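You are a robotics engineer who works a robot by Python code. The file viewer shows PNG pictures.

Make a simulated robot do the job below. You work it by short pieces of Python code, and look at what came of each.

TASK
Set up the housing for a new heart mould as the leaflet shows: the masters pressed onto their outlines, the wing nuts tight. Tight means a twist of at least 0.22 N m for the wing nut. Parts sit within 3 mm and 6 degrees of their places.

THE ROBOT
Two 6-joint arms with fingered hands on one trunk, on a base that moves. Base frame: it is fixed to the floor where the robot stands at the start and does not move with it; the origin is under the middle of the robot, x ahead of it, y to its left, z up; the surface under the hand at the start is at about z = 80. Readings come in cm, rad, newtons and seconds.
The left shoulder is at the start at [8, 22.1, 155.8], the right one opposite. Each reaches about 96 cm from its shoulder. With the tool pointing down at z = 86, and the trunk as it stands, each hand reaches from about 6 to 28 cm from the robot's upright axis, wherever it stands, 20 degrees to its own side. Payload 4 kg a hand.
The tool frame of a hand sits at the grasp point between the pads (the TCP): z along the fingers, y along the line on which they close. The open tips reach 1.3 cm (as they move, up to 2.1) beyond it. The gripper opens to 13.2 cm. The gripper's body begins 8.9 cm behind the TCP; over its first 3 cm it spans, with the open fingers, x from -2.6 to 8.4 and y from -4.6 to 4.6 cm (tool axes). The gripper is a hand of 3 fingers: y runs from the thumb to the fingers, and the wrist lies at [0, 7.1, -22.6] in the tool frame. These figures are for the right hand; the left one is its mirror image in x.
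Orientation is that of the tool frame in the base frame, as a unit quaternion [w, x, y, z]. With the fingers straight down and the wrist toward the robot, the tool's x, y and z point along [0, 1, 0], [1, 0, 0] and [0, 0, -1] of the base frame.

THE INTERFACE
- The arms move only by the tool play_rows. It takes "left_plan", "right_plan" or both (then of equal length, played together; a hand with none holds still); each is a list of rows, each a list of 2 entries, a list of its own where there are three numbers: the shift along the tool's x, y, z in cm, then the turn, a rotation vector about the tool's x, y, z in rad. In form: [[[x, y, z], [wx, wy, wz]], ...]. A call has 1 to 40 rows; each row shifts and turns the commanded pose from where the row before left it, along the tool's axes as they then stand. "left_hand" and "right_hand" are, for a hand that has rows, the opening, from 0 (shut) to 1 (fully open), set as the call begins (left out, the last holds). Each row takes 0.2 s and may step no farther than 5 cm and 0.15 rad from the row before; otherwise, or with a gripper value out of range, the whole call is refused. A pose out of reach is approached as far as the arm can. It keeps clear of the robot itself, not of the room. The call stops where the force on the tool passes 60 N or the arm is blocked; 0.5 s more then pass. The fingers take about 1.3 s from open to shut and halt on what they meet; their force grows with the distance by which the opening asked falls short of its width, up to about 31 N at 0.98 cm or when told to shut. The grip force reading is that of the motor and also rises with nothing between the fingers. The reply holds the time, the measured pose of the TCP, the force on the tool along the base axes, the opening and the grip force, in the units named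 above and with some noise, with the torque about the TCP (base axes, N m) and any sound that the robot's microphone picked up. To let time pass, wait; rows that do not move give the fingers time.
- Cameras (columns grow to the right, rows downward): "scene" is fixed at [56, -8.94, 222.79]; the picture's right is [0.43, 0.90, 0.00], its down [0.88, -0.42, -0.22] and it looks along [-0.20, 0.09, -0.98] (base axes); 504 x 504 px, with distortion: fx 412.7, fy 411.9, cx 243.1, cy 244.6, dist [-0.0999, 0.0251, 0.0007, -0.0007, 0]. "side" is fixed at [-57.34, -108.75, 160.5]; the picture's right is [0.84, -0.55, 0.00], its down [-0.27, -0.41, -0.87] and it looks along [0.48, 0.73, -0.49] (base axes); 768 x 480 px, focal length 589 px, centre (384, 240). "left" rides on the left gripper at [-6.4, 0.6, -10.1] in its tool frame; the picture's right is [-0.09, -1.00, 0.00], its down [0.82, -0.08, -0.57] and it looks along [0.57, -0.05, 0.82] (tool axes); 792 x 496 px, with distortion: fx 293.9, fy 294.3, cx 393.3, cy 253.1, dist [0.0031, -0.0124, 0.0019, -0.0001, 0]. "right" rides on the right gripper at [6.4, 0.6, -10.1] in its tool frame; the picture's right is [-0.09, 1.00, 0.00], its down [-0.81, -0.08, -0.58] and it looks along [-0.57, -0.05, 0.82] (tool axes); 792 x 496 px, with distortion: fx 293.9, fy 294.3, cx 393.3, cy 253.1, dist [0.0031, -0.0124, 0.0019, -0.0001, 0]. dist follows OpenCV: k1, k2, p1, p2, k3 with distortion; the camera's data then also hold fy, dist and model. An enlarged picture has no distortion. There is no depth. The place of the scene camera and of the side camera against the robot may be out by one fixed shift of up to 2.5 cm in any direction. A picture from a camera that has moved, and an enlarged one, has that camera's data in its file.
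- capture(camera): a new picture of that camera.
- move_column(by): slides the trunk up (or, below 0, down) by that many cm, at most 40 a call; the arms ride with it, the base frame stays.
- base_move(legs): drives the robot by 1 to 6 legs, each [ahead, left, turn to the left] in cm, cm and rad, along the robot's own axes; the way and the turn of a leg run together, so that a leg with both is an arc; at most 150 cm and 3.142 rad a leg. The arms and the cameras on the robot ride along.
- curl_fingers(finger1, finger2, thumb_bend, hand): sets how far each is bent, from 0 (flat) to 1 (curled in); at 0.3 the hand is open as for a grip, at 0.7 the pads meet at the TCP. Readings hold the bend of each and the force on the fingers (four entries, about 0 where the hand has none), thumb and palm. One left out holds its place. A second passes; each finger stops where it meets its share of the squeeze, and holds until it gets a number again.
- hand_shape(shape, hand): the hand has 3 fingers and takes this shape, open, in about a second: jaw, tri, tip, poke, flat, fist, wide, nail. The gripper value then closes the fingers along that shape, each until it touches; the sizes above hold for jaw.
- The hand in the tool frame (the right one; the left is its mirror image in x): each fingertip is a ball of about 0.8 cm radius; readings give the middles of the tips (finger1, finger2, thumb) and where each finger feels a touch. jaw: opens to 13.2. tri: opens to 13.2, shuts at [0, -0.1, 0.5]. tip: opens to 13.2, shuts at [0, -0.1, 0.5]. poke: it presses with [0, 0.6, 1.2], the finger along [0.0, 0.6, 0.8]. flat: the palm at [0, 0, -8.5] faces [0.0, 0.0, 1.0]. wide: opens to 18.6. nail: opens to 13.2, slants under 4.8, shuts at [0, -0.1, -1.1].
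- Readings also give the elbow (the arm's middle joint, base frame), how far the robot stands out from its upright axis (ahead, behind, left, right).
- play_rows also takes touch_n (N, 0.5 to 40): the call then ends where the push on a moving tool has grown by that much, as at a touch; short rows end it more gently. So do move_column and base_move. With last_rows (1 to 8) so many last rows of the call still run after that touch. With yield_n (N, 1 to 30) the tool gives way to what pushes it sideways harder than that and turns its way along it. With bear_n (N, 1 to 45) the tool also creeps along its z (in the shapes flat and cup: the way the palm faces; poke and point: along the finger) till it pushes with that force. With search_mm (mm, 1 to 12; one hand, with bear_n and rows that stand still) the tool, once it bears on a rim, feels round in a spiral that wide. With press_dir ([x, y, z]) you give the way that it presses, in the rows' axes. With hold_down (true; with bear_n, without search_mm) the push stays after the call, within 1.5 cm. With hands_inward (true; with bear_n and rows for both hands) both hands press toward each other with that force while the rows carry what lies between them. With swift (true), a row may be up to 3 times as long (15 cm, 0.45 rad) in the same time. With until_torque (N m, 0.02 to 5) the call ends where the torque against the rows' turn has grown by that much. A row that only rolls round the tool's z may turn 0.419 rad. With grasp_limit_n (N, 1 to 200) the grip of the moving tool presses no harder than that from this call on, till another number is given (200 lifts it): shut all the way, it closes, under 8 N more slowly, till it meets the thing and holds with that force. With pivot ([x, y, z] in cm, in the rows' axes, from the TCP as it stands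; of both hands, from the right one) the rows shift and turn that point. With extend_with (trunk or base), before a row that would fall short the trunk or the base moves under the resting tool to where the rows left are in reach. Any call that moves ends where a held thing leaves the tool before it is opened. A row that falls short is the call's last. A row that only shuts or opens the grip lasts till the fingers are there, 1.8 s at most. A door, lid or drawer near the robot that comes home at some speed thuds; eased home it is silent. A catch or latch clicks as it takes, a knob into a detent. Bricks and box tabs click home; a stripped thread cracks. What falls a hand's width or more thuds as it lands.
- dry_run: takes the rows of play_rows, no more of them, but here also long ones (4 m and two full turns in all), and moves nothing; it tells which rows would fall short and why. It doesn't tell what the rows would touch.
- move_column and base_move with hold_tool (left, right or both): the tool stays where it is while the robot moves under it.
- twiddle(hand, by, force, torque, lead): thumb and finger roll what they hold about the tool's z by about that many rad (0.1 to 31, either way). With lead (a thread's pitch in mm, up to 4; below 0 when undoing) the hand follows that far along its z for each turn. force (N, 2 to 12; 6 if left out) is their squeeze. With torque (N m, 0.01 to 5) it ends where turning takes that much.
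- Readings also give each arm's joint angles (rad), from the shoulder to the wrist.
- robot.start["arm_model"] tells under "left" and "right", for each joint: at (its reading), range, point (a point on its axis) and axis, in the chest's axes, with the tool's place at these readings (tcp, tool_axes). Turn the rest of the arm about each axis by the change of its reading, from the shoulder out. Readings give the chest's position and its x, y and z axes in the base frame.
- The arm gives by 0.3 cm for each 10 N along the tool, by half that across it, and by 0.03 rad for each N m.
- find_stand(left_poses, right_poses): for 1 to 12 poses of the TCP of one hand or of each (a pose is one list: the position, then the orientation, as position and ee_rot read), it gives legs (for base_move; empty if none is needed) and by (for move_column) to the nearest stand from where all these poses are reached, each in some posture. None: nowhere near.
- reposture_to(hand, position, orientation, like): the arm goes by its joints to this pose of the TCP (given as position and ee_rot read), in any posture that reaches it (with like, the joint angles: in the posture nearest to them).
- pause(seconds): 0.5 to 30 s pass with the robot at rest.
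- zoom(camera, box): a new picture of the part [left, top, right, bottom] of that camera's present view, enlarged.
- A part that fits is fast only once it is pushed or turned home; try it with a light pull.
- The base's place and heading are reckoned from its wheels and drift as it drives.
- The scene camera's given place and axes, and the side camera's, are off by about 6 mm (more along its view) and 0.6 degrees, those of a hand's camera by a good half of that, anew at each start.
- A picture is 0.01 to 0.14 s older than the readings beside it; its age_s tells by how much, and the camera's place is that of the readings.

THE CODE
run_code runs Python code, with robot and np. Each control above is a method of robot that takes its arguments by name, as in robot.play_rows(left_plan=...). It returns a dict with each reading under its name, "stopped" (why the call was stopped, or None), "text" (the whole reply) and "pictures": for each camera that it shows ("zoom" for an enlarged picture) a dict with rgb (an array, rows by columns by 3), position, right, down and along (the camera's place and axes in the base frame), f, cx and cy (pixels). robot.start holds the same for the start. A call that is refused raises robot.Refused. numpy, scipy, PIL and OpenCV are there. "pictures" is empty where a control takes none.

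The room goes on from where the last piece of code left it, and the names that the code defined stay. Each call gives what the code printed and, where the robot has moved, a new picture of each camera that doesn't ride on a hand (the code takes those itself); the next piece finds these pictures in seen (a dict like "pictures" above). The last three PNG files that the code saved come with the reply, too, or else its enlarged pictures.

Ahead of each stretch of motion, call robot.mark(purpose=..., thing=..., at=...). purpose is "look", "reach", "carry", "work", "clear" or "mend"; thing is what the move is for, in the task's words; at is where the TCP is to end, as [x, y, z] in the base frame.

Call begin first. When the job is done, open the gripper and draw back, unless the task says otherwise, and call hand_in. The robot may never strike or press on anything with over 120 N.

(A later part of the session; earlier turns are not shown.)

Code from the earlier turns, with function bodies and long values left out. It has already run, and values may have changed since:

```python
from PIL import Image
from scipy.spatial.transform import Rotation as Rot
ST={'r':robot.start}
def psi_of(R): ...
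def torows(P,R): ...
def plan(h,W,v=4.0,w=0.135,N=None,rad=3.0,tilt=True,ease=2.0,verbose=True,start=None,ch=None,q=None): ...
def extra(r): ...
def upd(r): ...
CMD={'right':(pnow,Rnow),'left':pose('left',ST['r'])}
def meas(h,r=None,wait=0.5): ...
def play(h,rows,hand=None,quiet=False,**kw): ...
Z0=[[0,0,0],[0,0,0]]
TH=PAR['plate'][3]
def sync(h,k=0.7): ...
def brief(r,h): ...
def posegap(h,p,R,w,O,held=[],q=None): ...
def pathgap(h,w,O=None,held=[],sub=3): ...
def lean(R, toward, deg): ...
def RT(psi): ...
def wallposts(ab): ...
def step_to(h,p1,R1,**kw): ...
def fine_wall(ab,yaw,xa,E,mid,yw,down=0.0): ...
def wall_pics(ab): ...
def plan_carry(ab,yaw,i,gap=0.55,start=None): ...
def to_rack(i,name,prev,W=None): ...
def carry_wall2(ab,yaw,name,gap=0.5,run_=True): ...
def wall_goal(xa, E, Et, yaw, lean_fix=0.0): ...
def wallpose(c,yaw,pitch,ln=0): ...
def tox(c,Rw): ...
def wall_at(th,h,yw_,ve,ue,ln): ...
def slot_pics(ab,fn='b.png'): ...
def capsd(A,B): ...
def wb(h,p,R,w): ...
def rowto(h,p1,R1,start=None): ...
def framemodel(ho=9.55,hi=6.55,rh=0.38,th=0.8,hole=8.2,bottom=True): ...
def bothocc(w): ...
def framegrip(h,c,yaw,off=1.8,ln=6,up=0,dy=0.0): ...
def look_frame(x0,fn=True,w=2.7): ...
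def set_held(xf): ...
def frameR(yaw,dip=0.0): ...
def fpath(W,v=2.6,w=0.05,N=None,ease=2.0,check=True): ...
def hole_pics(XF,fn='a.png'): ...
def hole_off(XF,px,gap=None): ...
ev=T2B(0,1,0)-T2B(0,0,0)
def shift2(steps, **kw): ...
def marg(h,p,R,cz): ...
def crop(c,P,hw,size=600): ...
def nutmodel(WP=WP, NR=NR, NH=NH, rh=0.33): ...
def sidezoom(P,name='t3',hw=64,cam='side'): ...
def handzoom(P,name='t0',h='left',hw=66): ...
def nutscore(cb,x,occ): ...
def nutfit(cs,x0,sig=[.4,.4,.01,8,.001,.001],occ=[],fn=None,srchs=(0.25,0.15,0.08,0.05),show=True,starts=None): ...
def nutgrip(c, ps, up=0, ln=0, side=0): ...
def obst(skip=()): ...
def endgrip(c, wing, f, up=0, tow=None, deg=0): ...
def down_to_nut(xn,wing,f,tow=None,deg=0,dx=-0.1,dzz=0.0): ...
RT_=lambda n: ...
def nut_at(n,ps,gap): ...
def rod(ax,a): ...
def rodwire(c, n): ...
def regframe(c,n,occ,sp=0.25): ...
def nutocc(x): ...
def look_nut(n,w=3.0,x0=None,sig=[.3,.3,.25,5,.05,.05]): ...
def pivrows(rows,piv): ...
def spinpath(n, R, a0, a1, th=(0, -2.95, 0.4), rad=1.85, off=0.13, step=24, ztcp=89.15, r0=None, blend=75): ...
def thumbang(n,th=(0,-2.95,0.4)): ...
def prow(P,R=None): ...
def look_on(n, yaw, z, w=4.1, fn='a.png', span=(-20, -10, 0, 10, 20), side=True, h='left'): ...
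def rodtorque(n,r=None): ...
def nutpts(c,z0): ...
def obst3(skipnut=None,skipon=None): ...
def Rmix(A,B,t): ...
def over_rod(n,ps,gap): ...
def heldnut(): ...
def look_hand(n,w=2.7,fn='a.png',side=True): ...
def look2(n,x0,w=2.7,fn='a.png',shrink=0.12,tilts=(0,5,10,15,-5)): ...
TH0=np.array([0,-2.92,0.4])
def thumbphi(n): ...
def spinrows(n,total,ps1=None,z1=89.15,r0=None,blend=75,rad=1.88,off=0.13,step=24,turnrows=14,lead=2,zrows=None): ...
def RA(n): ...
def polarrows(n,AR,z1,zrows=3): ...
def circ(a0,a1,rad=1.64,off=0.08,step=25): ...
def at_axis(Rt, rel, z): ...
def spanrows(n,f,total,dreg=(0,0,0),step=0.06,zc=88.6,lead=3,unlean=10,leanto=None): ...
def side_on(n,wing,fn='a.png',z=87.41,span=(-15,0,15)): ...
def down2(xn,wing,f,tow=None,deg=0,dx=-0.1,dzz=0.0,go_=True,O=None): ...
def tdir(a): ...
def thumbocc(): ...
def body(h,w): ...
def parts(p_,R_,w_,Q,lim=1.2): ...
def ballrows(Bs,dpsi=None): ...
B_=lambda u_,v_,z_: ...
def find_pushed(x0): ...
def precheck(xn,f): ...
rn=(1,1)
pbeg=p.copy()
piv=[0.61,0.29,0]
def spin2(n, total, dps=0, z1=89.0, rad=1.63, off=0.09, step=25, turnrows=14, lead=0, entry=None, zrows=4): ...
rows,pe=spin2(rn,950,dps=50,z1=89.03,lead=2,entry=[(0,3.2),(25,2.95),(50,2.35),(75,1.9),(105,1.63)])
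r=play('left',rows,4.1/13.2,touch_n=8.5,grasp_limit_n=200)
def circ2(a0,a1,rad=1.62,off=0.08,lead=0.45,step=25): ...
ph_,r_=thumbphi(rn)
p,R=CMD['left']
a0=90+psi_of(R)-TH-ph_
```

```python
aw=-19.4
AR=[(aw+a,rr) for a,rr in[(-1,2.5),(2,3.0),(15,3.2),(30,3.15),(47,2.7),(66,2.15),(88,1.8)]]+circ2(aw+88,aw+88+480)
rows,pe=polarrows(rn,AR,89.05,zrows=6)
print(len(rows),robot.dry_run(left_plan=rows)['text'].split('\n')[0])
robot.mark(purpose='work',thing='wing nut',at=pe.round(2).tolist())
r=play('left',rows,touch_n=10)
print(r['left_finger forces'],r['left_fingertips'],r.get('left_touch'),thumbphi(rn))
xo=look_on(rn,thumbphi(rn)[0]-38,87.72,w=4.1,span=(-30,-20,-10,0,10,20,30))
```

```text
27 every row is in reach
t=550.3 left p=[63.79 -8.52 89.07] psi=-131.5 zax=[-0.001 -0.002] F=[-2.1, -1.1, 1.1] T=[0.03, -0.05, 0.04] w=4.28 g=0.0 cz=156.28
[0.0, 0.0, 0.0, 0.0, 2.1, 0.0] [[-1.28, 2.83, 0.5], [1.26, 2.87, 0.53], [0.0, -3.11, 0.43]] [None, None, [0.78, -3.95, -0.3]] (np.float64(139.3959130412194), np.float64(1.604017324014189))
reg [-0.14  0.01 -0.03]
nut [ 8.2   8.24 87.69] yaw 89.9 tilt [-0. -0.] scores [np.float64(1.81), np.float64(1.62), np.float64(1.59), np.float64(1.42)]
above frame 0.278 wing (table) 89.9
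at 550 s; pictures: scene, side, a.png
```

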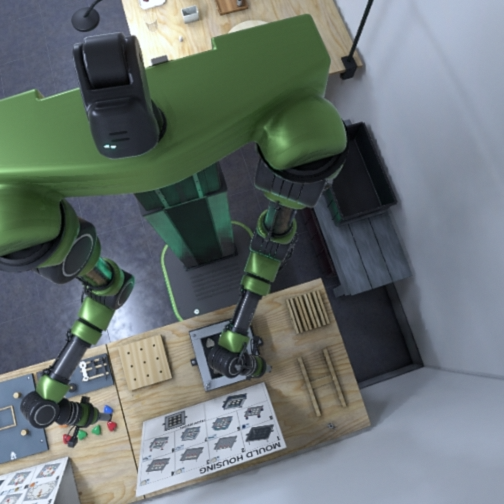

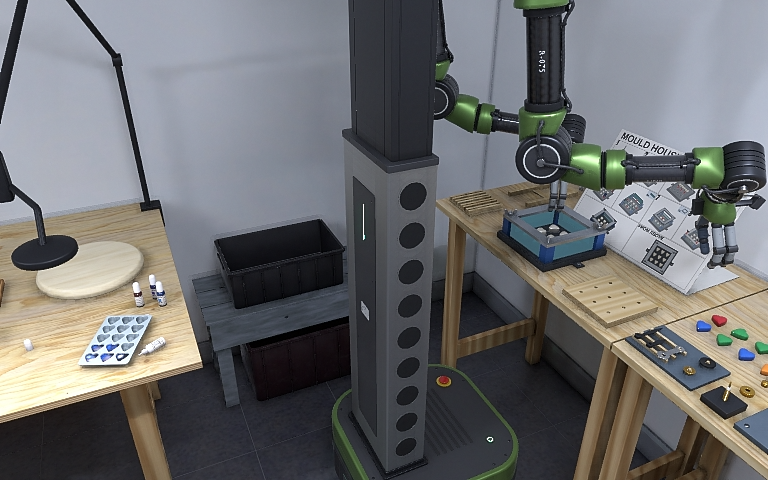

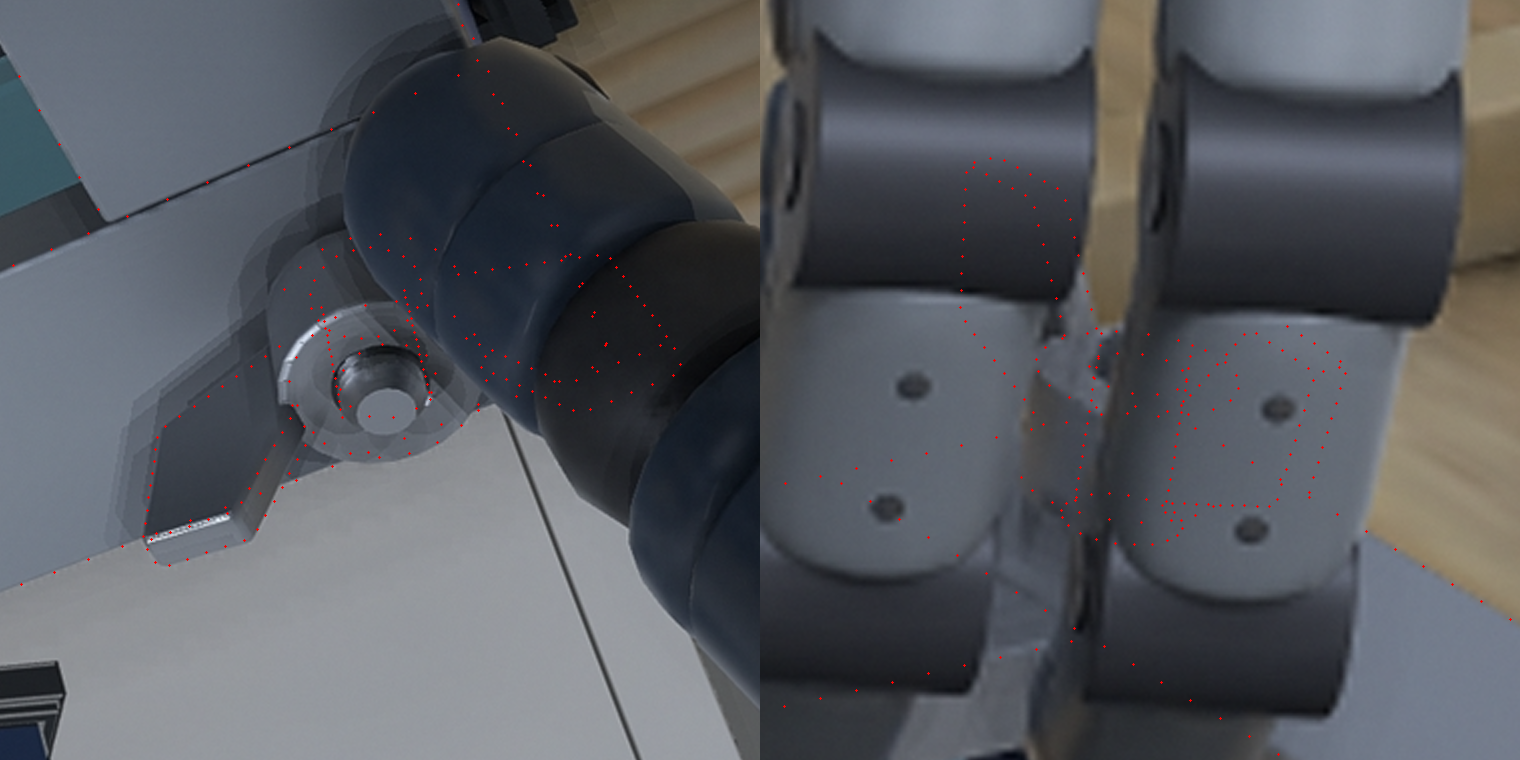

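```python
p,R=CMD['left']; CMD['left']=(p+np.array([-0.07,0.0,0]),R)
ph_,r_=thumbphi(rn); a0=90+psi_of(R)-TH-ph_; print(a0,r_)
AR=circ2(a0,a0+995,lead=0.42,step=25)
rows,pe=polarrows(rn,AR,88.98,zrows=20)
print(len(rows),robot.dry_run(left_plan=rows)['text'].split('\n')[0])
robot.mark(purpose='work',thing='wing nut',at=pe.round(2).tolist())
r=play('left',rows,touch_n=7.5)
print(r['left_finger forces'],r['left_fingertips'],r.get('left_touch'),thumbphi(rn))
xo=look_on(rn,thumbphi(rn)[0]-38,87.45,w=4.1,span=(-30,-20,-10,0,10,20,30))
```

```text
-173.9235525575196 1.6504000445655698
40 every row is in reach
t=560.5 left p=[ 66.37 -10.16  88.88] psi=-131.0 zax=[-0.002  0.005] F=[2.4, 4.4, -1.5] T=[-0.06, 0.01, 0.04] w=4.26 g=0.1 cz=156.36
    ["stopped in row 37 (left hand): the force on the tool changed by as much as was asked; the commanded pose now lies on the row's line, as far along as the tool got"]
[0.0, 0.0, 0.0, 0.0, 5.8, 0.0] [[-1.28, 2.83, 0.5], [1.26, 2.87, 0.53], [0.0, -3.11, 0.43]] [None, None, [-0.06, -2.62, 0.42]] (np.float64(-5.093291656335024), np.float64(1.3309126930552306))
reg [ 0.01 -0.1   0.07]
nut [ 8.18  8.16 87.49] yaw -29.4 tilt [-0. -0.] scores [np.float64(1.74), np.float64(1.55), np.float64(1.5), np.float64(1.49)]
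above frame 0.085 wing (table) 150.6
at 560 s; pictures: scene, side, a.png
```

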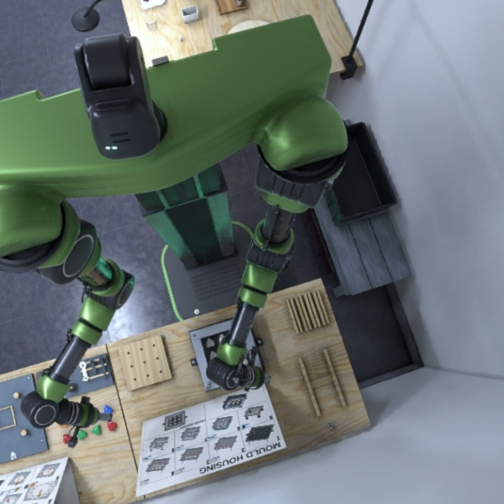

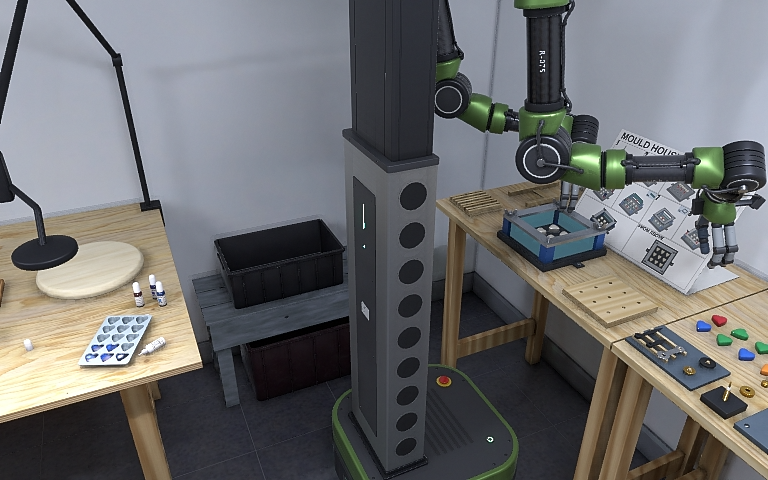

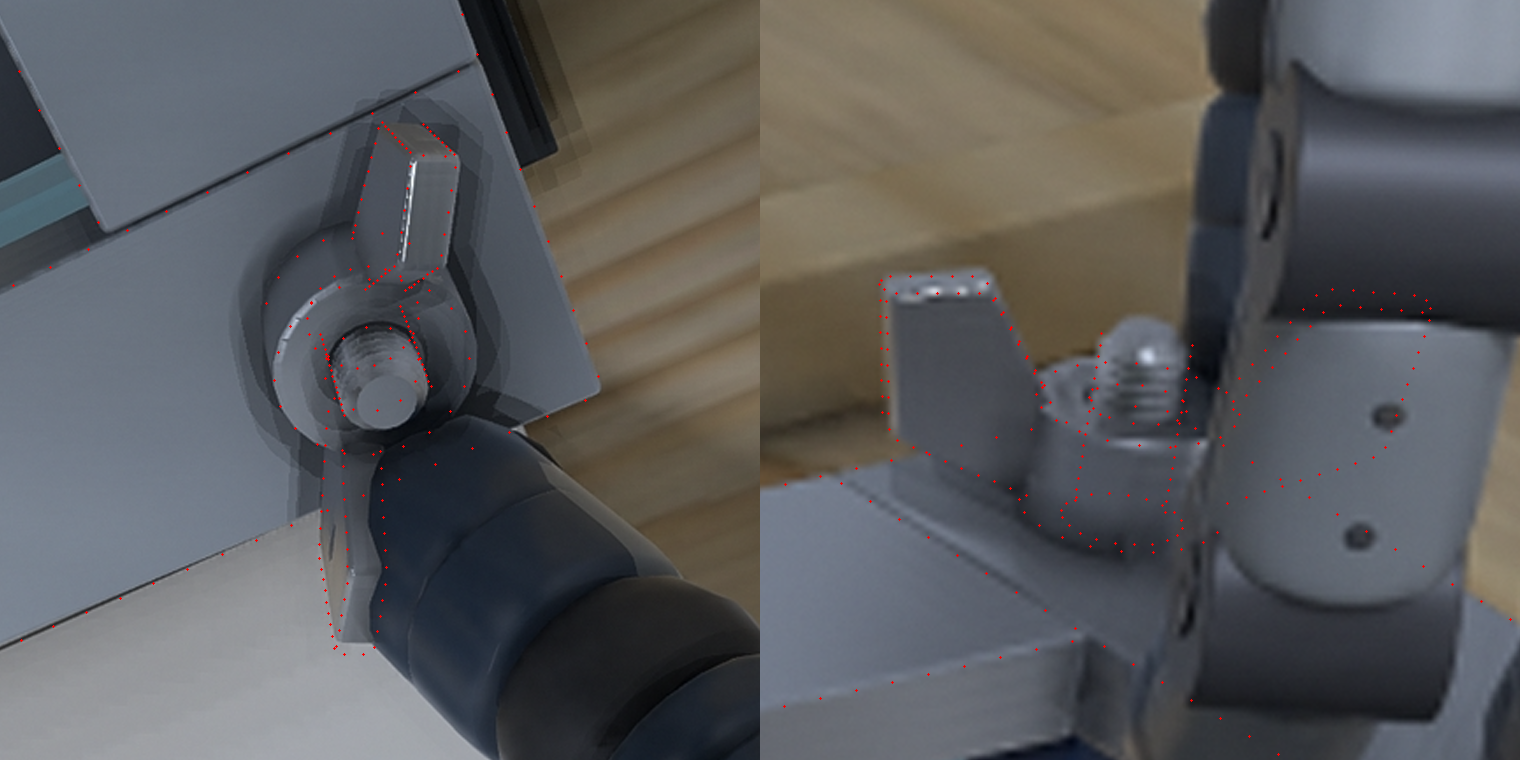

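```python
p,R=CMD['left']; ax=RA(rn)*[1,1,0]-np.array([0.0,-0.04,0]); wingt=-29.4; ps_s=wingt+19.5
Rs=lean(RT(ps_s),158,6.0)
def centred(Rt,zc,f=1): return np.r_[ax[:2],zc]-Rt@np.array([0.6*f,-0.03,0.45])
def wingpts(n,wingt): return {'wing':np.array([RA(n)+[s*np.cos(np.radians(wingt+TH)),s*np.sin(np.radians(wingt+TH)),z-1.55-0.12] for s in(-1.8,-1.5,-1.15,1.15,1.5,1.8) for z in(0.8,1.2,1.65)]),'rod':RA(n)[None]-[0,0,0.2]}
ps0=psi_of(R)-TH
R1=RT(ps0+14); R2=lean(RT(ps0+55),158,4.0)
W=[(centred(R1,88.8),R1,0.6),(centred(R2,88.88),R2,0.3),(centred(Rs,88.85),Rs)]
rows=plan('left',W,v=1.3,w=0.135,tilt=False,ease=1.0); print(len(rows),pathgap('left',5.2,wingpts(rn,wingt)),pathgap('left',5.2,obst3()))
P_,R_,_=ST['path_left']; print('nail low',[round(float((P_[i]+R_[i].apply([0,-3.5,1.5]))[2]),2) for i in range(len(P_))])
print(robot.dry_run(left_plan=rows)['text'])
```

```text
left rows 16 tilt 0.0 margins [ 1.21  1.25  1.19  2.16 -0.04  1.58] ikerr 0.01 maxdq 0.12
16 {'wing': (0.26, 0.0), 'rod': (0.83, 0.3)} {'rods': (0.66, 0.0), 'frame': (0.23, 0.7), 'post2': (1.13, 0.0), 'walls': (1.08, 0.0)}
nail low [87.35, 87.44, 87.62, 87.72, 87.72, 87.71, 87.69, 87.66, 87.63, 87.6, 87.56, 87.54, 87.51, 87.49, 87.48, 87.47, 87.46]
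left hand would fall short: row 11, 12, 13, 14 (row 11: joint 5 at its end (1 is at the shoulder); short by 0.1 cm and 0.122 rad; no clear posture reaches the last pose from here; it does with the base 7.1 cm ahead and 7.1 to the left; it does with the tool turned by [0.122, -0.227, 0.017] rad about the base axes; with extend_with the robot looks for a place from which the rows are in reach)
left fingertips at the last pose, as now bent (base frame): [[68.9, -10.3, 89.3], [69.7, -8.1, 89.2], [63.7, -7.3, 88.7]]
at 560 s; pictures: scene, side
```

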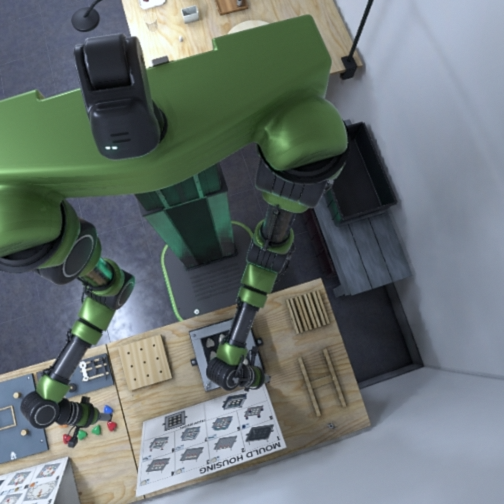

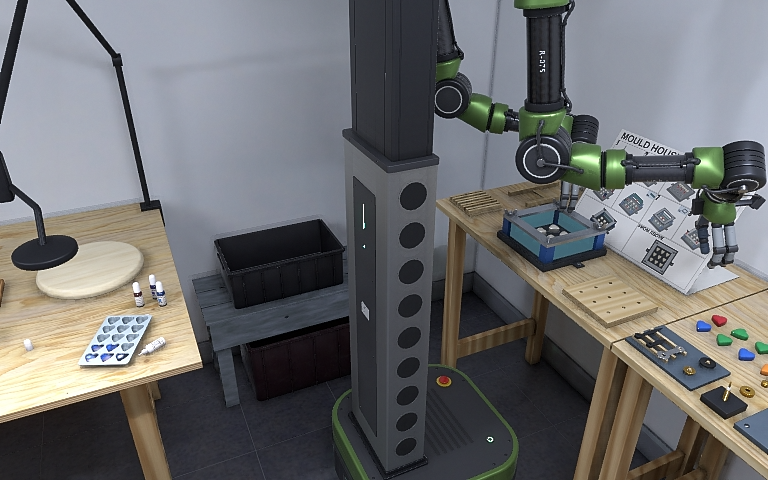

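```python
for cz in(156.36,158.6):
    for deg in(0,3,5,7,9):
        print(cz,deg,' '.join(f"{ps_}:{marg('left',centred(lean(RT(ps_),158,deg),88.7),lean(RT(ps_),158,deg),cz):.2f}" for ps_ in range(-5,-110,-12)))
print([l for l in ST['r']['text'].split('\n') if 'trunk' in l])
```

```text
156.36 0 -5:-0.05 -17:-0.08 -29:-0.08 -41:-0.06 -53:-0.03 -65:0.02 -77:0.10 -89:0.18 -101:0.29
156.36 3 -5:-0.03 -17:-0.05 -29:-0.05 -41:-0.04 -53:-0.00 -65:0.05 -77:0.12 -89:0.21 -101:0.32
156.36 5 -5:-0.01 -17:-0.03 -29:-0.04 -41:-0.02 -53:0.02 -65:0.07 -77:0.14 -89:0.23 -101:0.34
156.36 7 -5:0.01 -17:-0.01 -29:-0.01 -41:0.00 -53:0.04 -65:0.09 -77:0.17 -89:0.26 -101:0.36
156.36 9 -5:0.03 -17:0.01 -29:0.01 -41:0.02 -53:0.06 -65:0.12 -77:0.19 -89:0.28 -101:0.39
158.6 0 -5:0.03 -17:0.01 -29:0.00 -41:0.01 -53:0.05 -65:0.10 -77:0.16 -89:0.25 -101:0.35
158.6 3 -5:0.05 -17:0.03 -29:0.02 -41:0.04 -53:0.07 -65:0.12 -77:0.19 -89:0.27 -101:0.38
158.6 5 -5:0.06 -17:0.04 -29:0.04 -41:0.05 -53:0.09 -65:0.14 -77:0.21 -89:0.29 -101:0.40
158.6 7 -5:0.08 -17:0.06 -29:0.06 -41:0.07 -53:0.11 -65:0.16 -77:0.23 -89:0.32 -101:0.42
158.6 9 -5:0.11 -17:0.08 -29:0.08 -41:0.10 -53:0.13 -65:0.18 -77:0.25 -89:0.34 -101:0.44
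['trunk travel left (down, up): [-81.5, 2.5]']
at 560 s; pictures: none, as the robot has not moved
```

```python
p,R=CMD['left']; CMD['left']=(p+np.array([0.0,-0.06,0]),R)
AR=[(np.degrees(np.arctan2(y,x)),np.hypot(x,y)) for x,y in[(1.33,-0.25),(1.4,0.15),(1.42,0.55),(1.36,0.92),(1.24,1.22)]]
rows,pe=polarrows(rn,AR,88.9); rows+=[Z0,Z0]
robot.mark(purpose='work',thing='wing nut',at=pe.round(2).tolist())
r=play('left',rows,touch_n=16)
print(r['left_finger forces'],r['left_fingertips'],r.get('left_touch'),thumbphi(rn),r.get('left_mean force'),'torque',rodtorque(rn))
xo=look_on(rn,-75,87.43,w=4.1,span=(-15,-7,0,7,15))
```

```text
t=562.5 left p=[ 65.52 -11.14  88.97] psi=-131.2 zax=[0.003 0.007] F=[14.7, 13.7, -2.7] T=[-0.02, -0.03, -0.14] w=4.48 g=0.1 cz=156.41
[0.0, 0.0, 0.0, 0.0, 17.9, 0.1] [[-1.28, 2.83, 0.5], [1.26, 2.87, 0.53], [-0.07, -3.4, 0.5]] [None, None, [-0.28, -3.04, 0.5]] (np.float64(-76.68331385270463), np.float64(1.7361574222328866)) [13.28, 12.98, -1.64] torque 0.1865257966780316
reg [-0.18 -0.01  0.01]
nut [ 8.22  8.2  87.46] yaw -87.0 tilt [-0.  0.] scores [np.float64(1.43), np.float64(1.42), np.float64(1.19), np.float64(1.12)]
above frame 0.047 wing (table) 93.0
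at 563 s; pictures: scene, side, a.png
```

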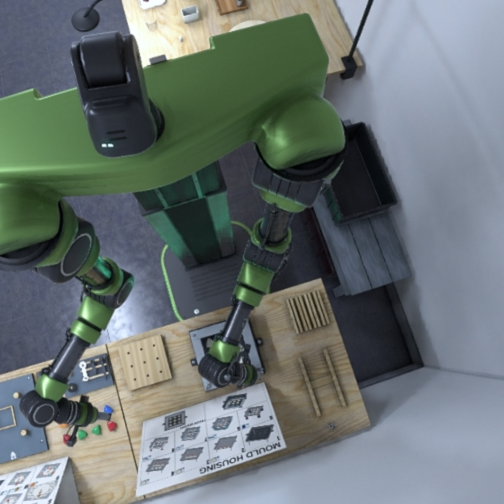

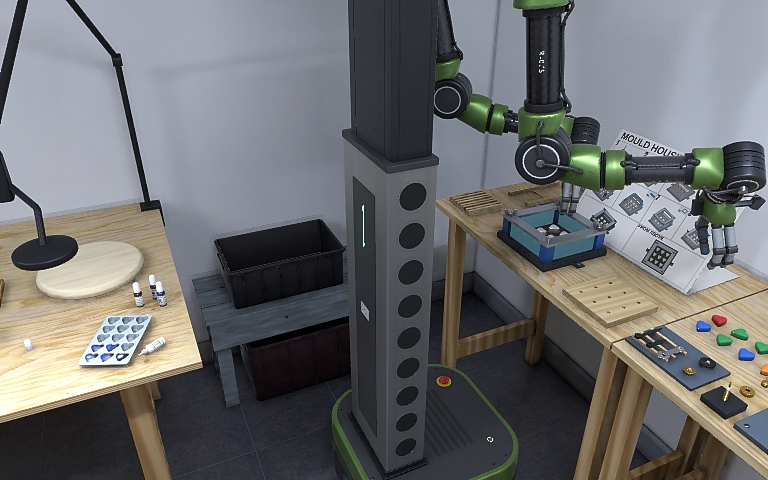

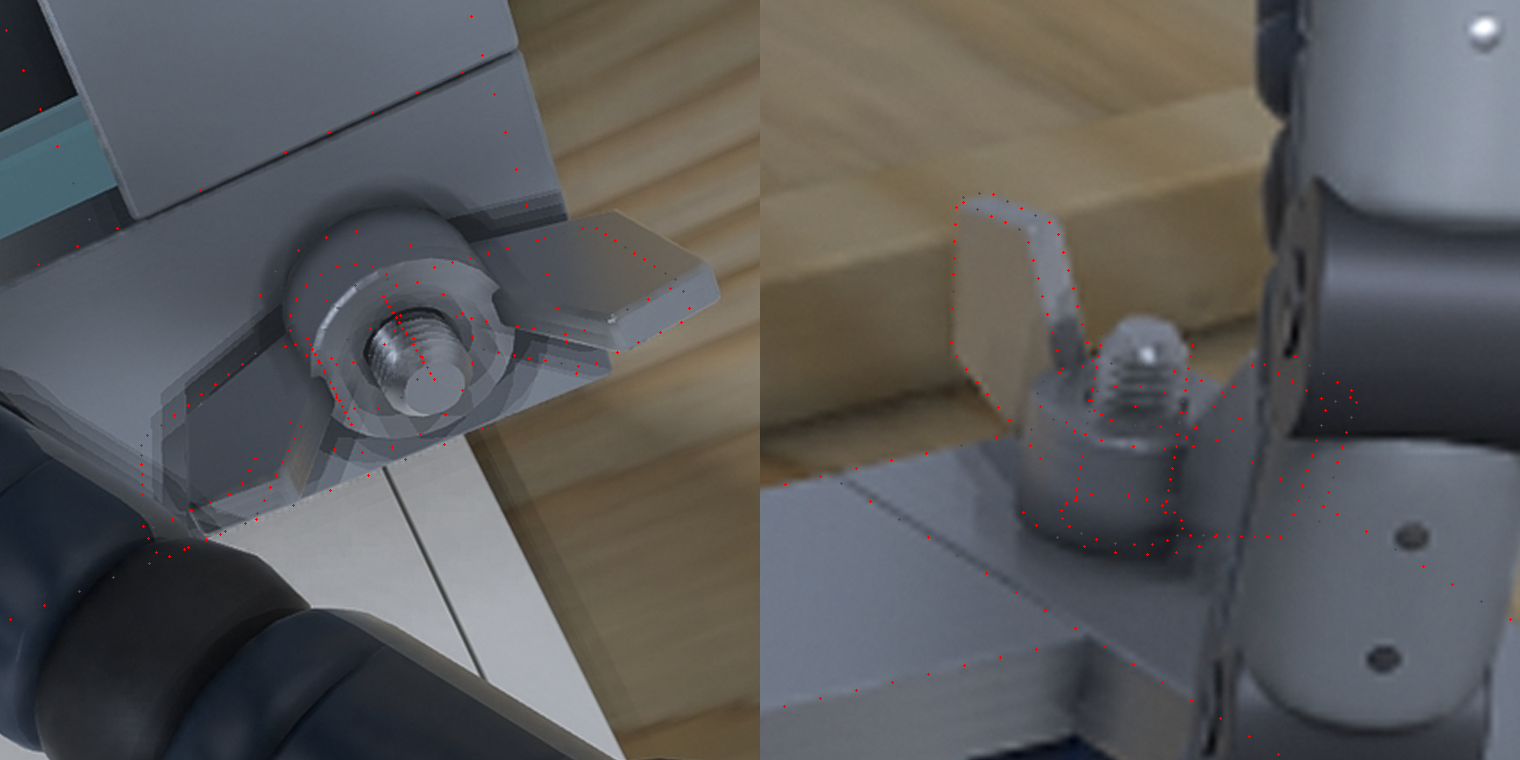

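```python
r=upd(robot.pause(seconds=0.5)); brief(r,'left'); print(r['left_finger forces'],r['left_fingertips'],r.get('left_touch'),r.get('left_mean force'),extra(r))
CMD['left']=meas('left',r); print(CMD['left'][0],thumbphi(rn))
xo=look_on(rn,-87,87.43,w=3.8,span=(-7,0,7))
c=handzoom(RT_(rn)+[0,0,-0.5]-1.0*ev,hw=130); Image.fromarray(c['rgb']).resize((1584,996),Image.LANCZOS).save('b.png')
```

```text
t=563.9 left p=[ 64.92 -12.1   89.22] psi=-131.2 zax=[-0.     0.004] F=[-6.5, -10.0, 2.7] T=[0.13, -0.06, 0.05] w=3.73 g=0.1 cz=156.32
[0.0, 0.0, 0.0, 0.0, 10.9, 0.1] [[-1.28, 2.83, 0.5], [1.26, 2.87, 0.53], [-0.06, -2.2, 0.2]] [None, None, [-0.35, -3.26, 0.08]] [-5.13, -6.65, 3.28] []
[ 64.856 -12.094  89.132] (np.float64(-84.19417965222227), np.float64(2.2644936182105773))
reg [0.01 0.04 0.04]
nut [ 8.2   8.19 87.48] yaw -87.5 tilt [-0.  0.] scores [np.float64(1.62), np.float64(1.62), np.float64(1.62)]
above frame 0.065 wing (table) 92.5
at 564 s; pictures: scene, side, a.png, b.png
```

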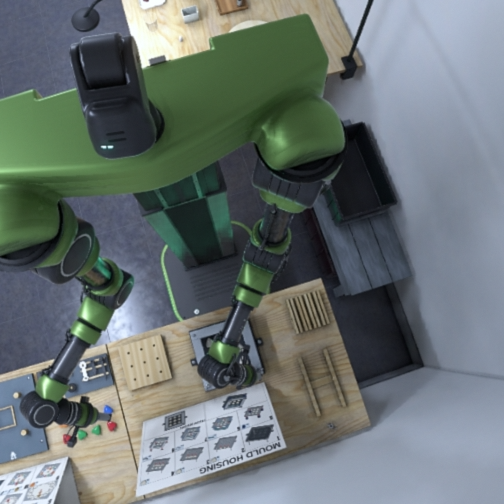

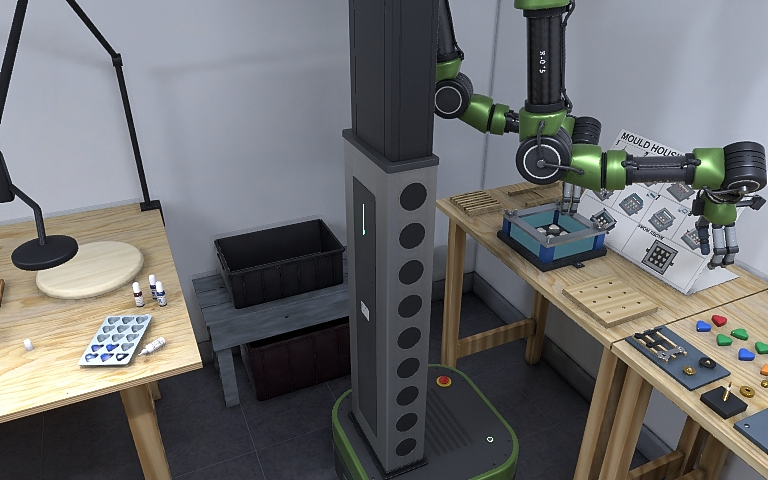

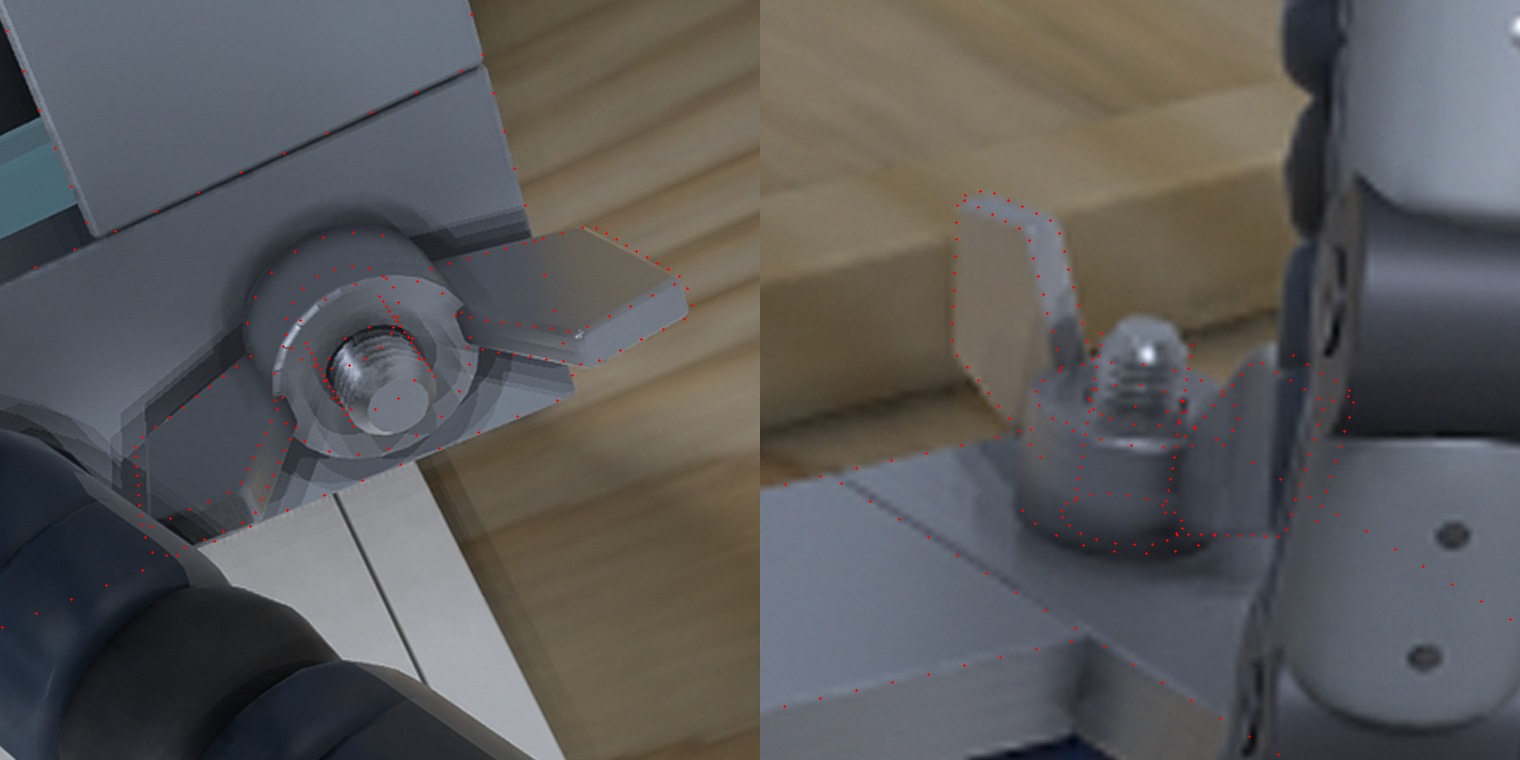

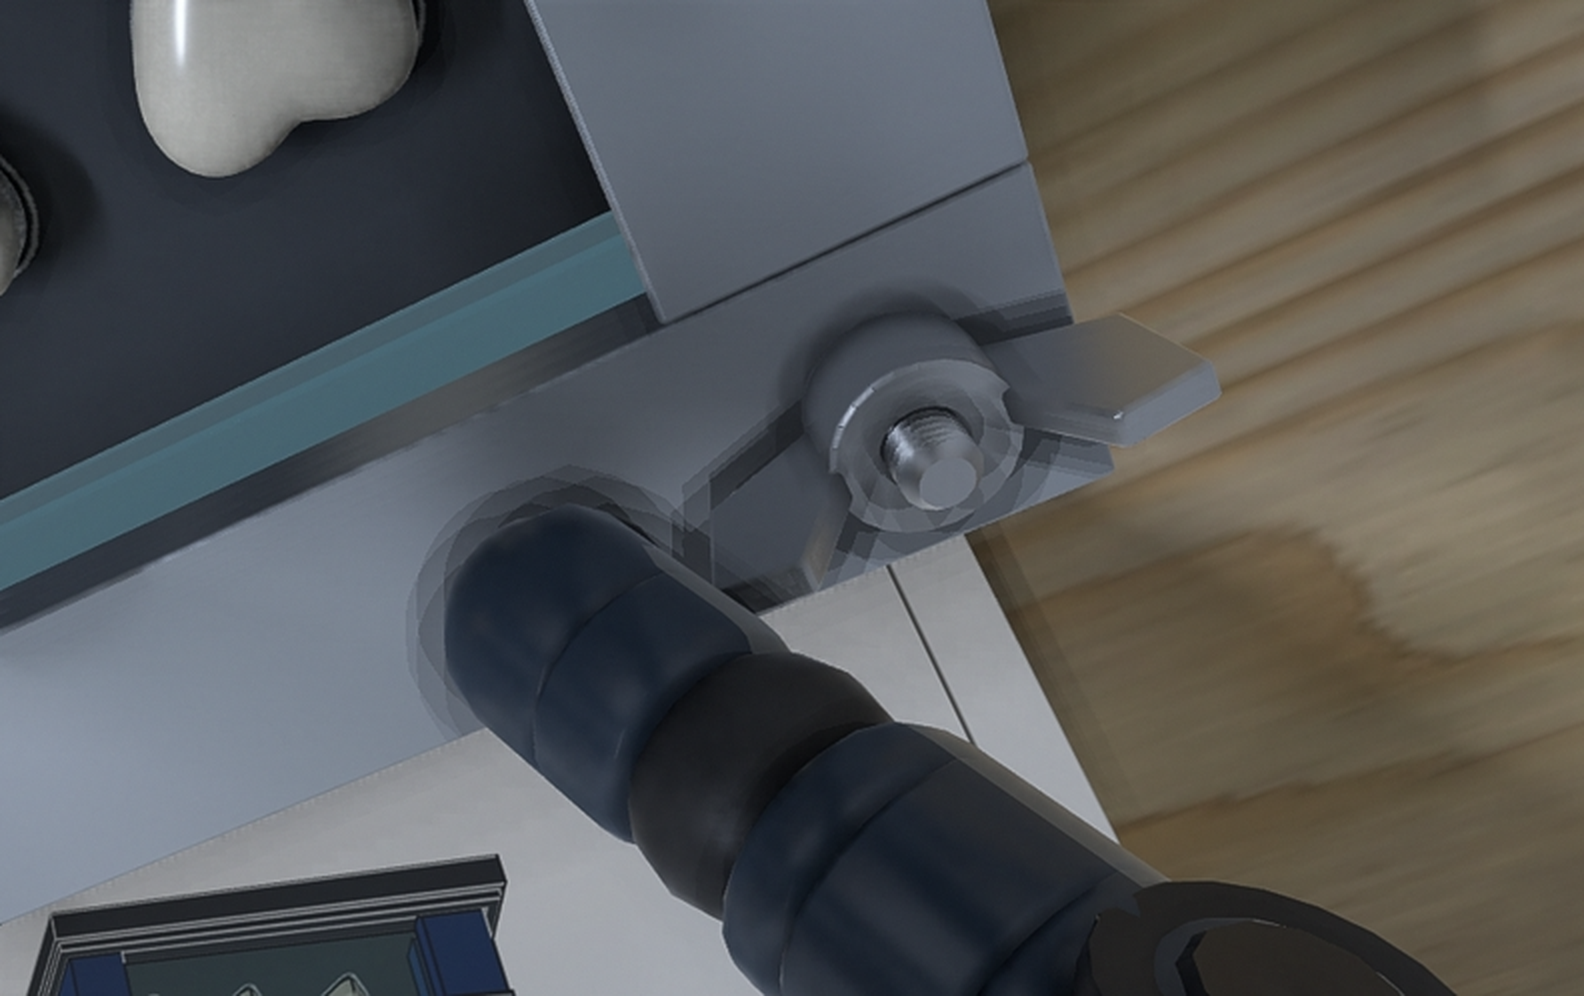

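```python
p,R=CMD['left']; wingt=-87.5; ps_s=wingt+20; Rs=lean(RT(ps_s),158,3.0); ax=RA(rn)*[1,1,0]
pc=centred(Rs,88.62)
pa=p+np.array([-0.35,-0.5,0.7]); pb_=p+np.array([-0.3,-0.4,1.9])
W=[(pa,R,0.3),(pb_,Rmix(R,Rs,0.08),0.7),(pc+[0,0,1.95],Rs,1.2),(pc,Rs)]
rows=plan('left',W,v=1.3,w=0.135,tilt=False,ease=1.0); print(len(rows),pathgap('left',4.1,wingpts(rn,wingt)),pathgap('left',4.1,obst3()))
P_,R_,_=ST['path_left']; Ow=wingpts(rn,wingt); print([round(float(posegap('left',P_[i],R_[i].as_matrix(),4.1,Ow)['wing']),2) for i in range(len(P_))])
print(robot.dry_run(left_plan=rows)['text'])
```

```text
left rows 11 tilt 0.0 margins [1.15 1.27 1.2  2.17 0.03 1.61] ikerr 0.01 maxdq 0.1
11 {'wing': (-0.4, 0.0), 'rod': (0.98, 0.0)} {'rods': (0.59, 0.0), 'frame': (0.45, 11.0), 'post2': (1.53, 11.0), 'walls': (1.25, 11.0)}
[-0.4, 0.04, 0.83, 0.97, 1.01, 1.22, 1.27, 1.2, 1.28, 1.23, 0.86, 0.85]
every row is in reach
left fingertips at the last pose, as now bent (base frame): [[66.0, -10.4, 88.5], [68.3, -9.8, 88.5], [65.9, -5.2, 88.5]]
at 564 s; pictures: scene, side
```

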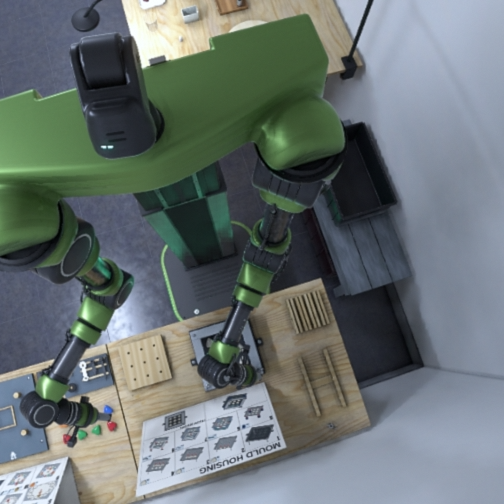

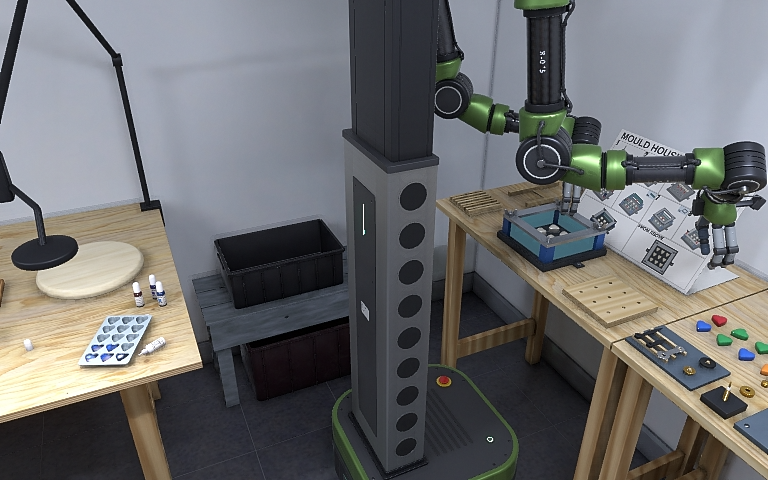

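```python
robot.mark(purpose='mend',thing='wing nut',at=pc.round(2).tolist())
r=play('left',rows,4.45/13.2); sync('left',k=0.9)
print(r['left_finger forces'],r['left_fingertips'])
xo=look_on(rn,-87.5,87.44,w=4.45,span=(-6,0,6))
p,R=CMD['left']; print('rod in tool',(R.T@(np.r_[RA(rn)[:2],88.62]-p)).round(2))
```

```text
t=566.6 left p=[66.51 -7.4  88.88] psi=-76.2 zax=[ 0.043 -0.025] F=[-0.2, -0.2, 0.6] T=[-0.03, 0.01, 0.01] w=4.5 g=0.0 cz=156.24
[0.0, 0.0, 0.1, 0.0, 0.0, 0.0] [[-1.17, 2.99, 0.48], [1.21, 2.98, 0.48], [0.0, -3.27, 0.38]]
reg [-0.  -0.   0.1]
nut [ 8.19  8.22 87.47] yaw -87.5 tilt [-0.  0.] scores [np.float64(1.84), np.float64(1.84), np.float64(1.82)]
above frame 0.063 wing (table) 92.5
rod in tool [0.35 0.28 0.32]
at 567 s; pictures: scene, side, a.png
```

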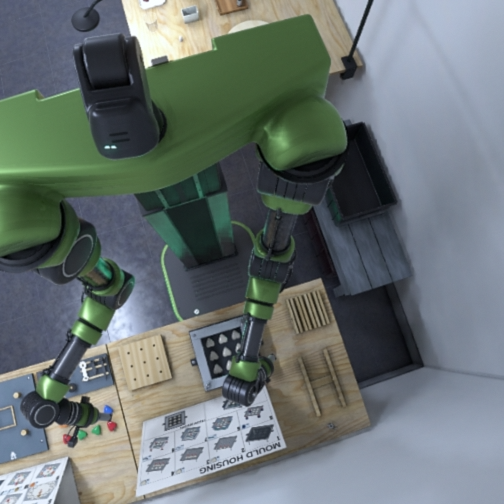

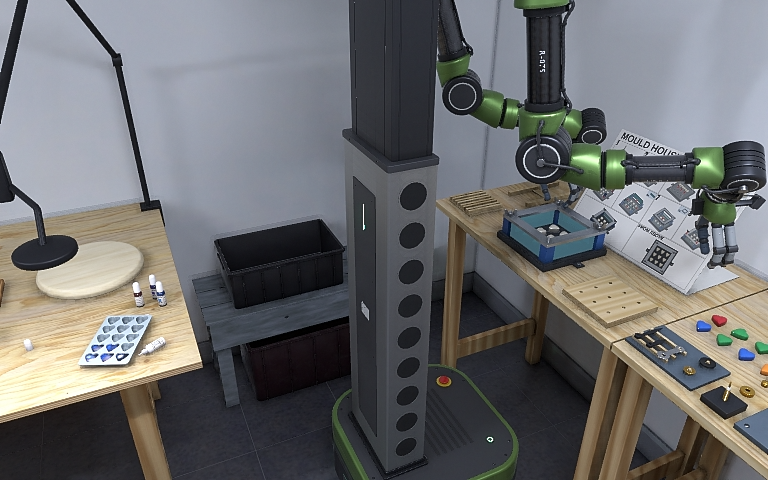

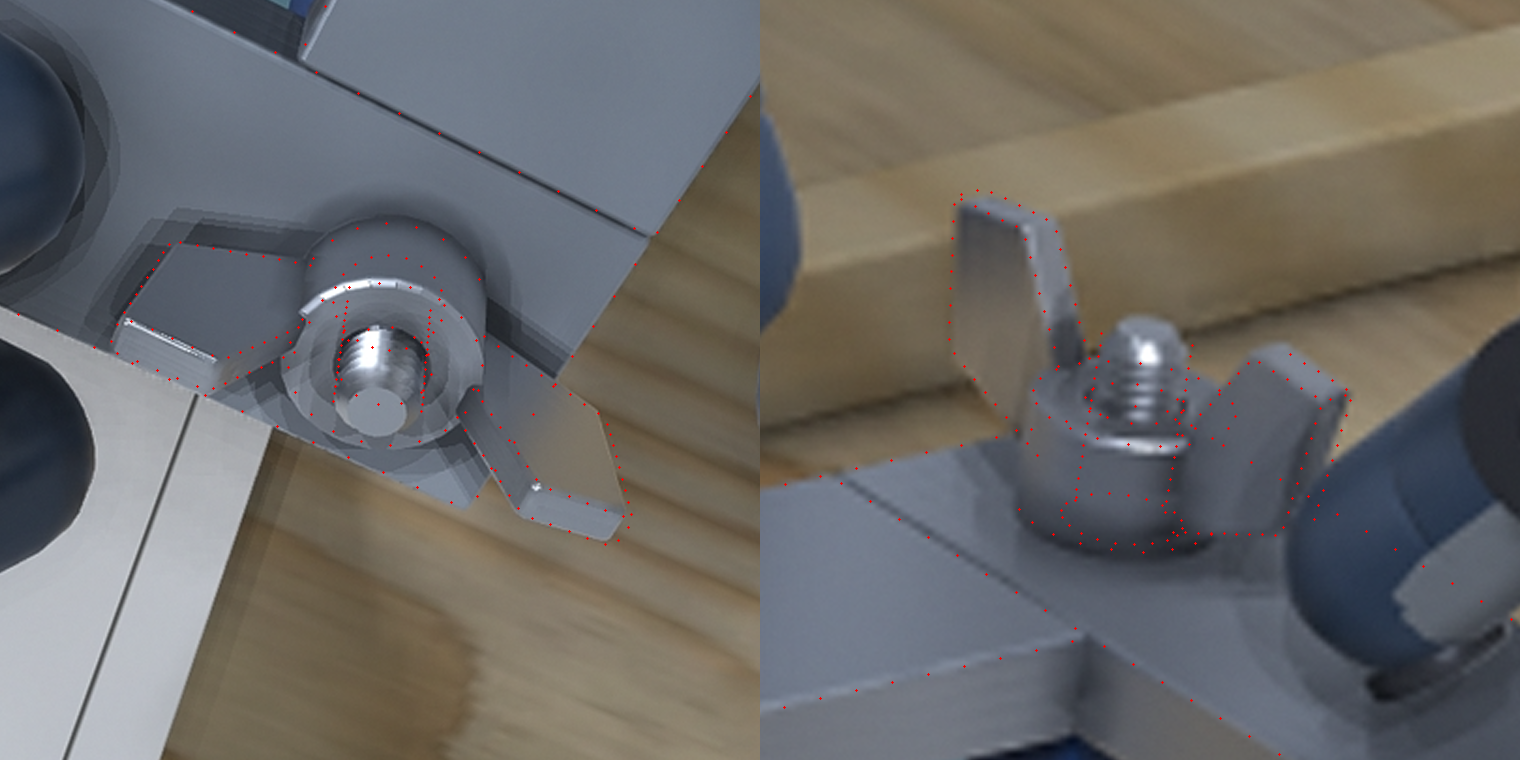

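```python
p,R=CMD['left']; robot.mark(purpose='work',thing='wing nut',at=centred(RT(-108),88.55).round(2).tolist())
r=step_to('left',centred(R,88.55),R)
rows,pe=spanrows(rn,1,41,step=0.06,zc=88.55,lead=3,unlean=8); rows+=[Z0]*3
print(len(rows),robot.dry_run(left_plan=rows)['text'].split('\n')[0])
r=play('left',rows,1.6/13.2,until_torque=0.34)
print(r['left_finger forces'],r['left_fingertips'],r.get('left_touch'),r.get('left_mean force'),'torque about rod',rodtorque(rn))
xo=look_on(rn,psi_of(CMD['left'][1])-TH-6,87.44,w=1.6,span=(-10,0,10))
```

```text
t=568.0 left p=[66.28 -7.69 88.98] psi=-76.4 zax=[ 0.043 -0.025] F=[0.2, -0.1, 0.1] T=[0.04, 0.0, 0.0] w=4.5 g=0.1 cz=156.24
18 every row is in reach
t=573.3 left p=[66.33 -7.27 88.98] psi=-114.1 zax=[ 0.    -0.008] F=[-3.3, -1.1, 0.8] T=[-0.06, 0.01, 0.14] w=1.51 g=0.4 cz=156.29
    ['stopped in row 17 (left hand): the torque grew by the amount asked; the commanded pose is now the measured one']
[0.1, 5.9, 0.1, 0.0, 6.6, 0.1] [[-1.18, 1.54, 0.48], [1.2, 1.43, 0.5], [0.03, -1.49, 0.29]] [None, [0.59, 1.38, 0.48], [0.72, -1.51, 0.17]] [-2.04, -2.37, 1.07] torque about rod 0.1582577602293738
reg [ 0.13 -0.07  0.02]
nut [ 8.23  8.2  87.45] yaw -114.8 tilt [0. 0.] scores [np.float64(1.89), np.float64(1.87), np.float64(1.66)]
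above frame 0.044 wing (table) 65.2
at 573 s; pictures: scene, side, a.png
```

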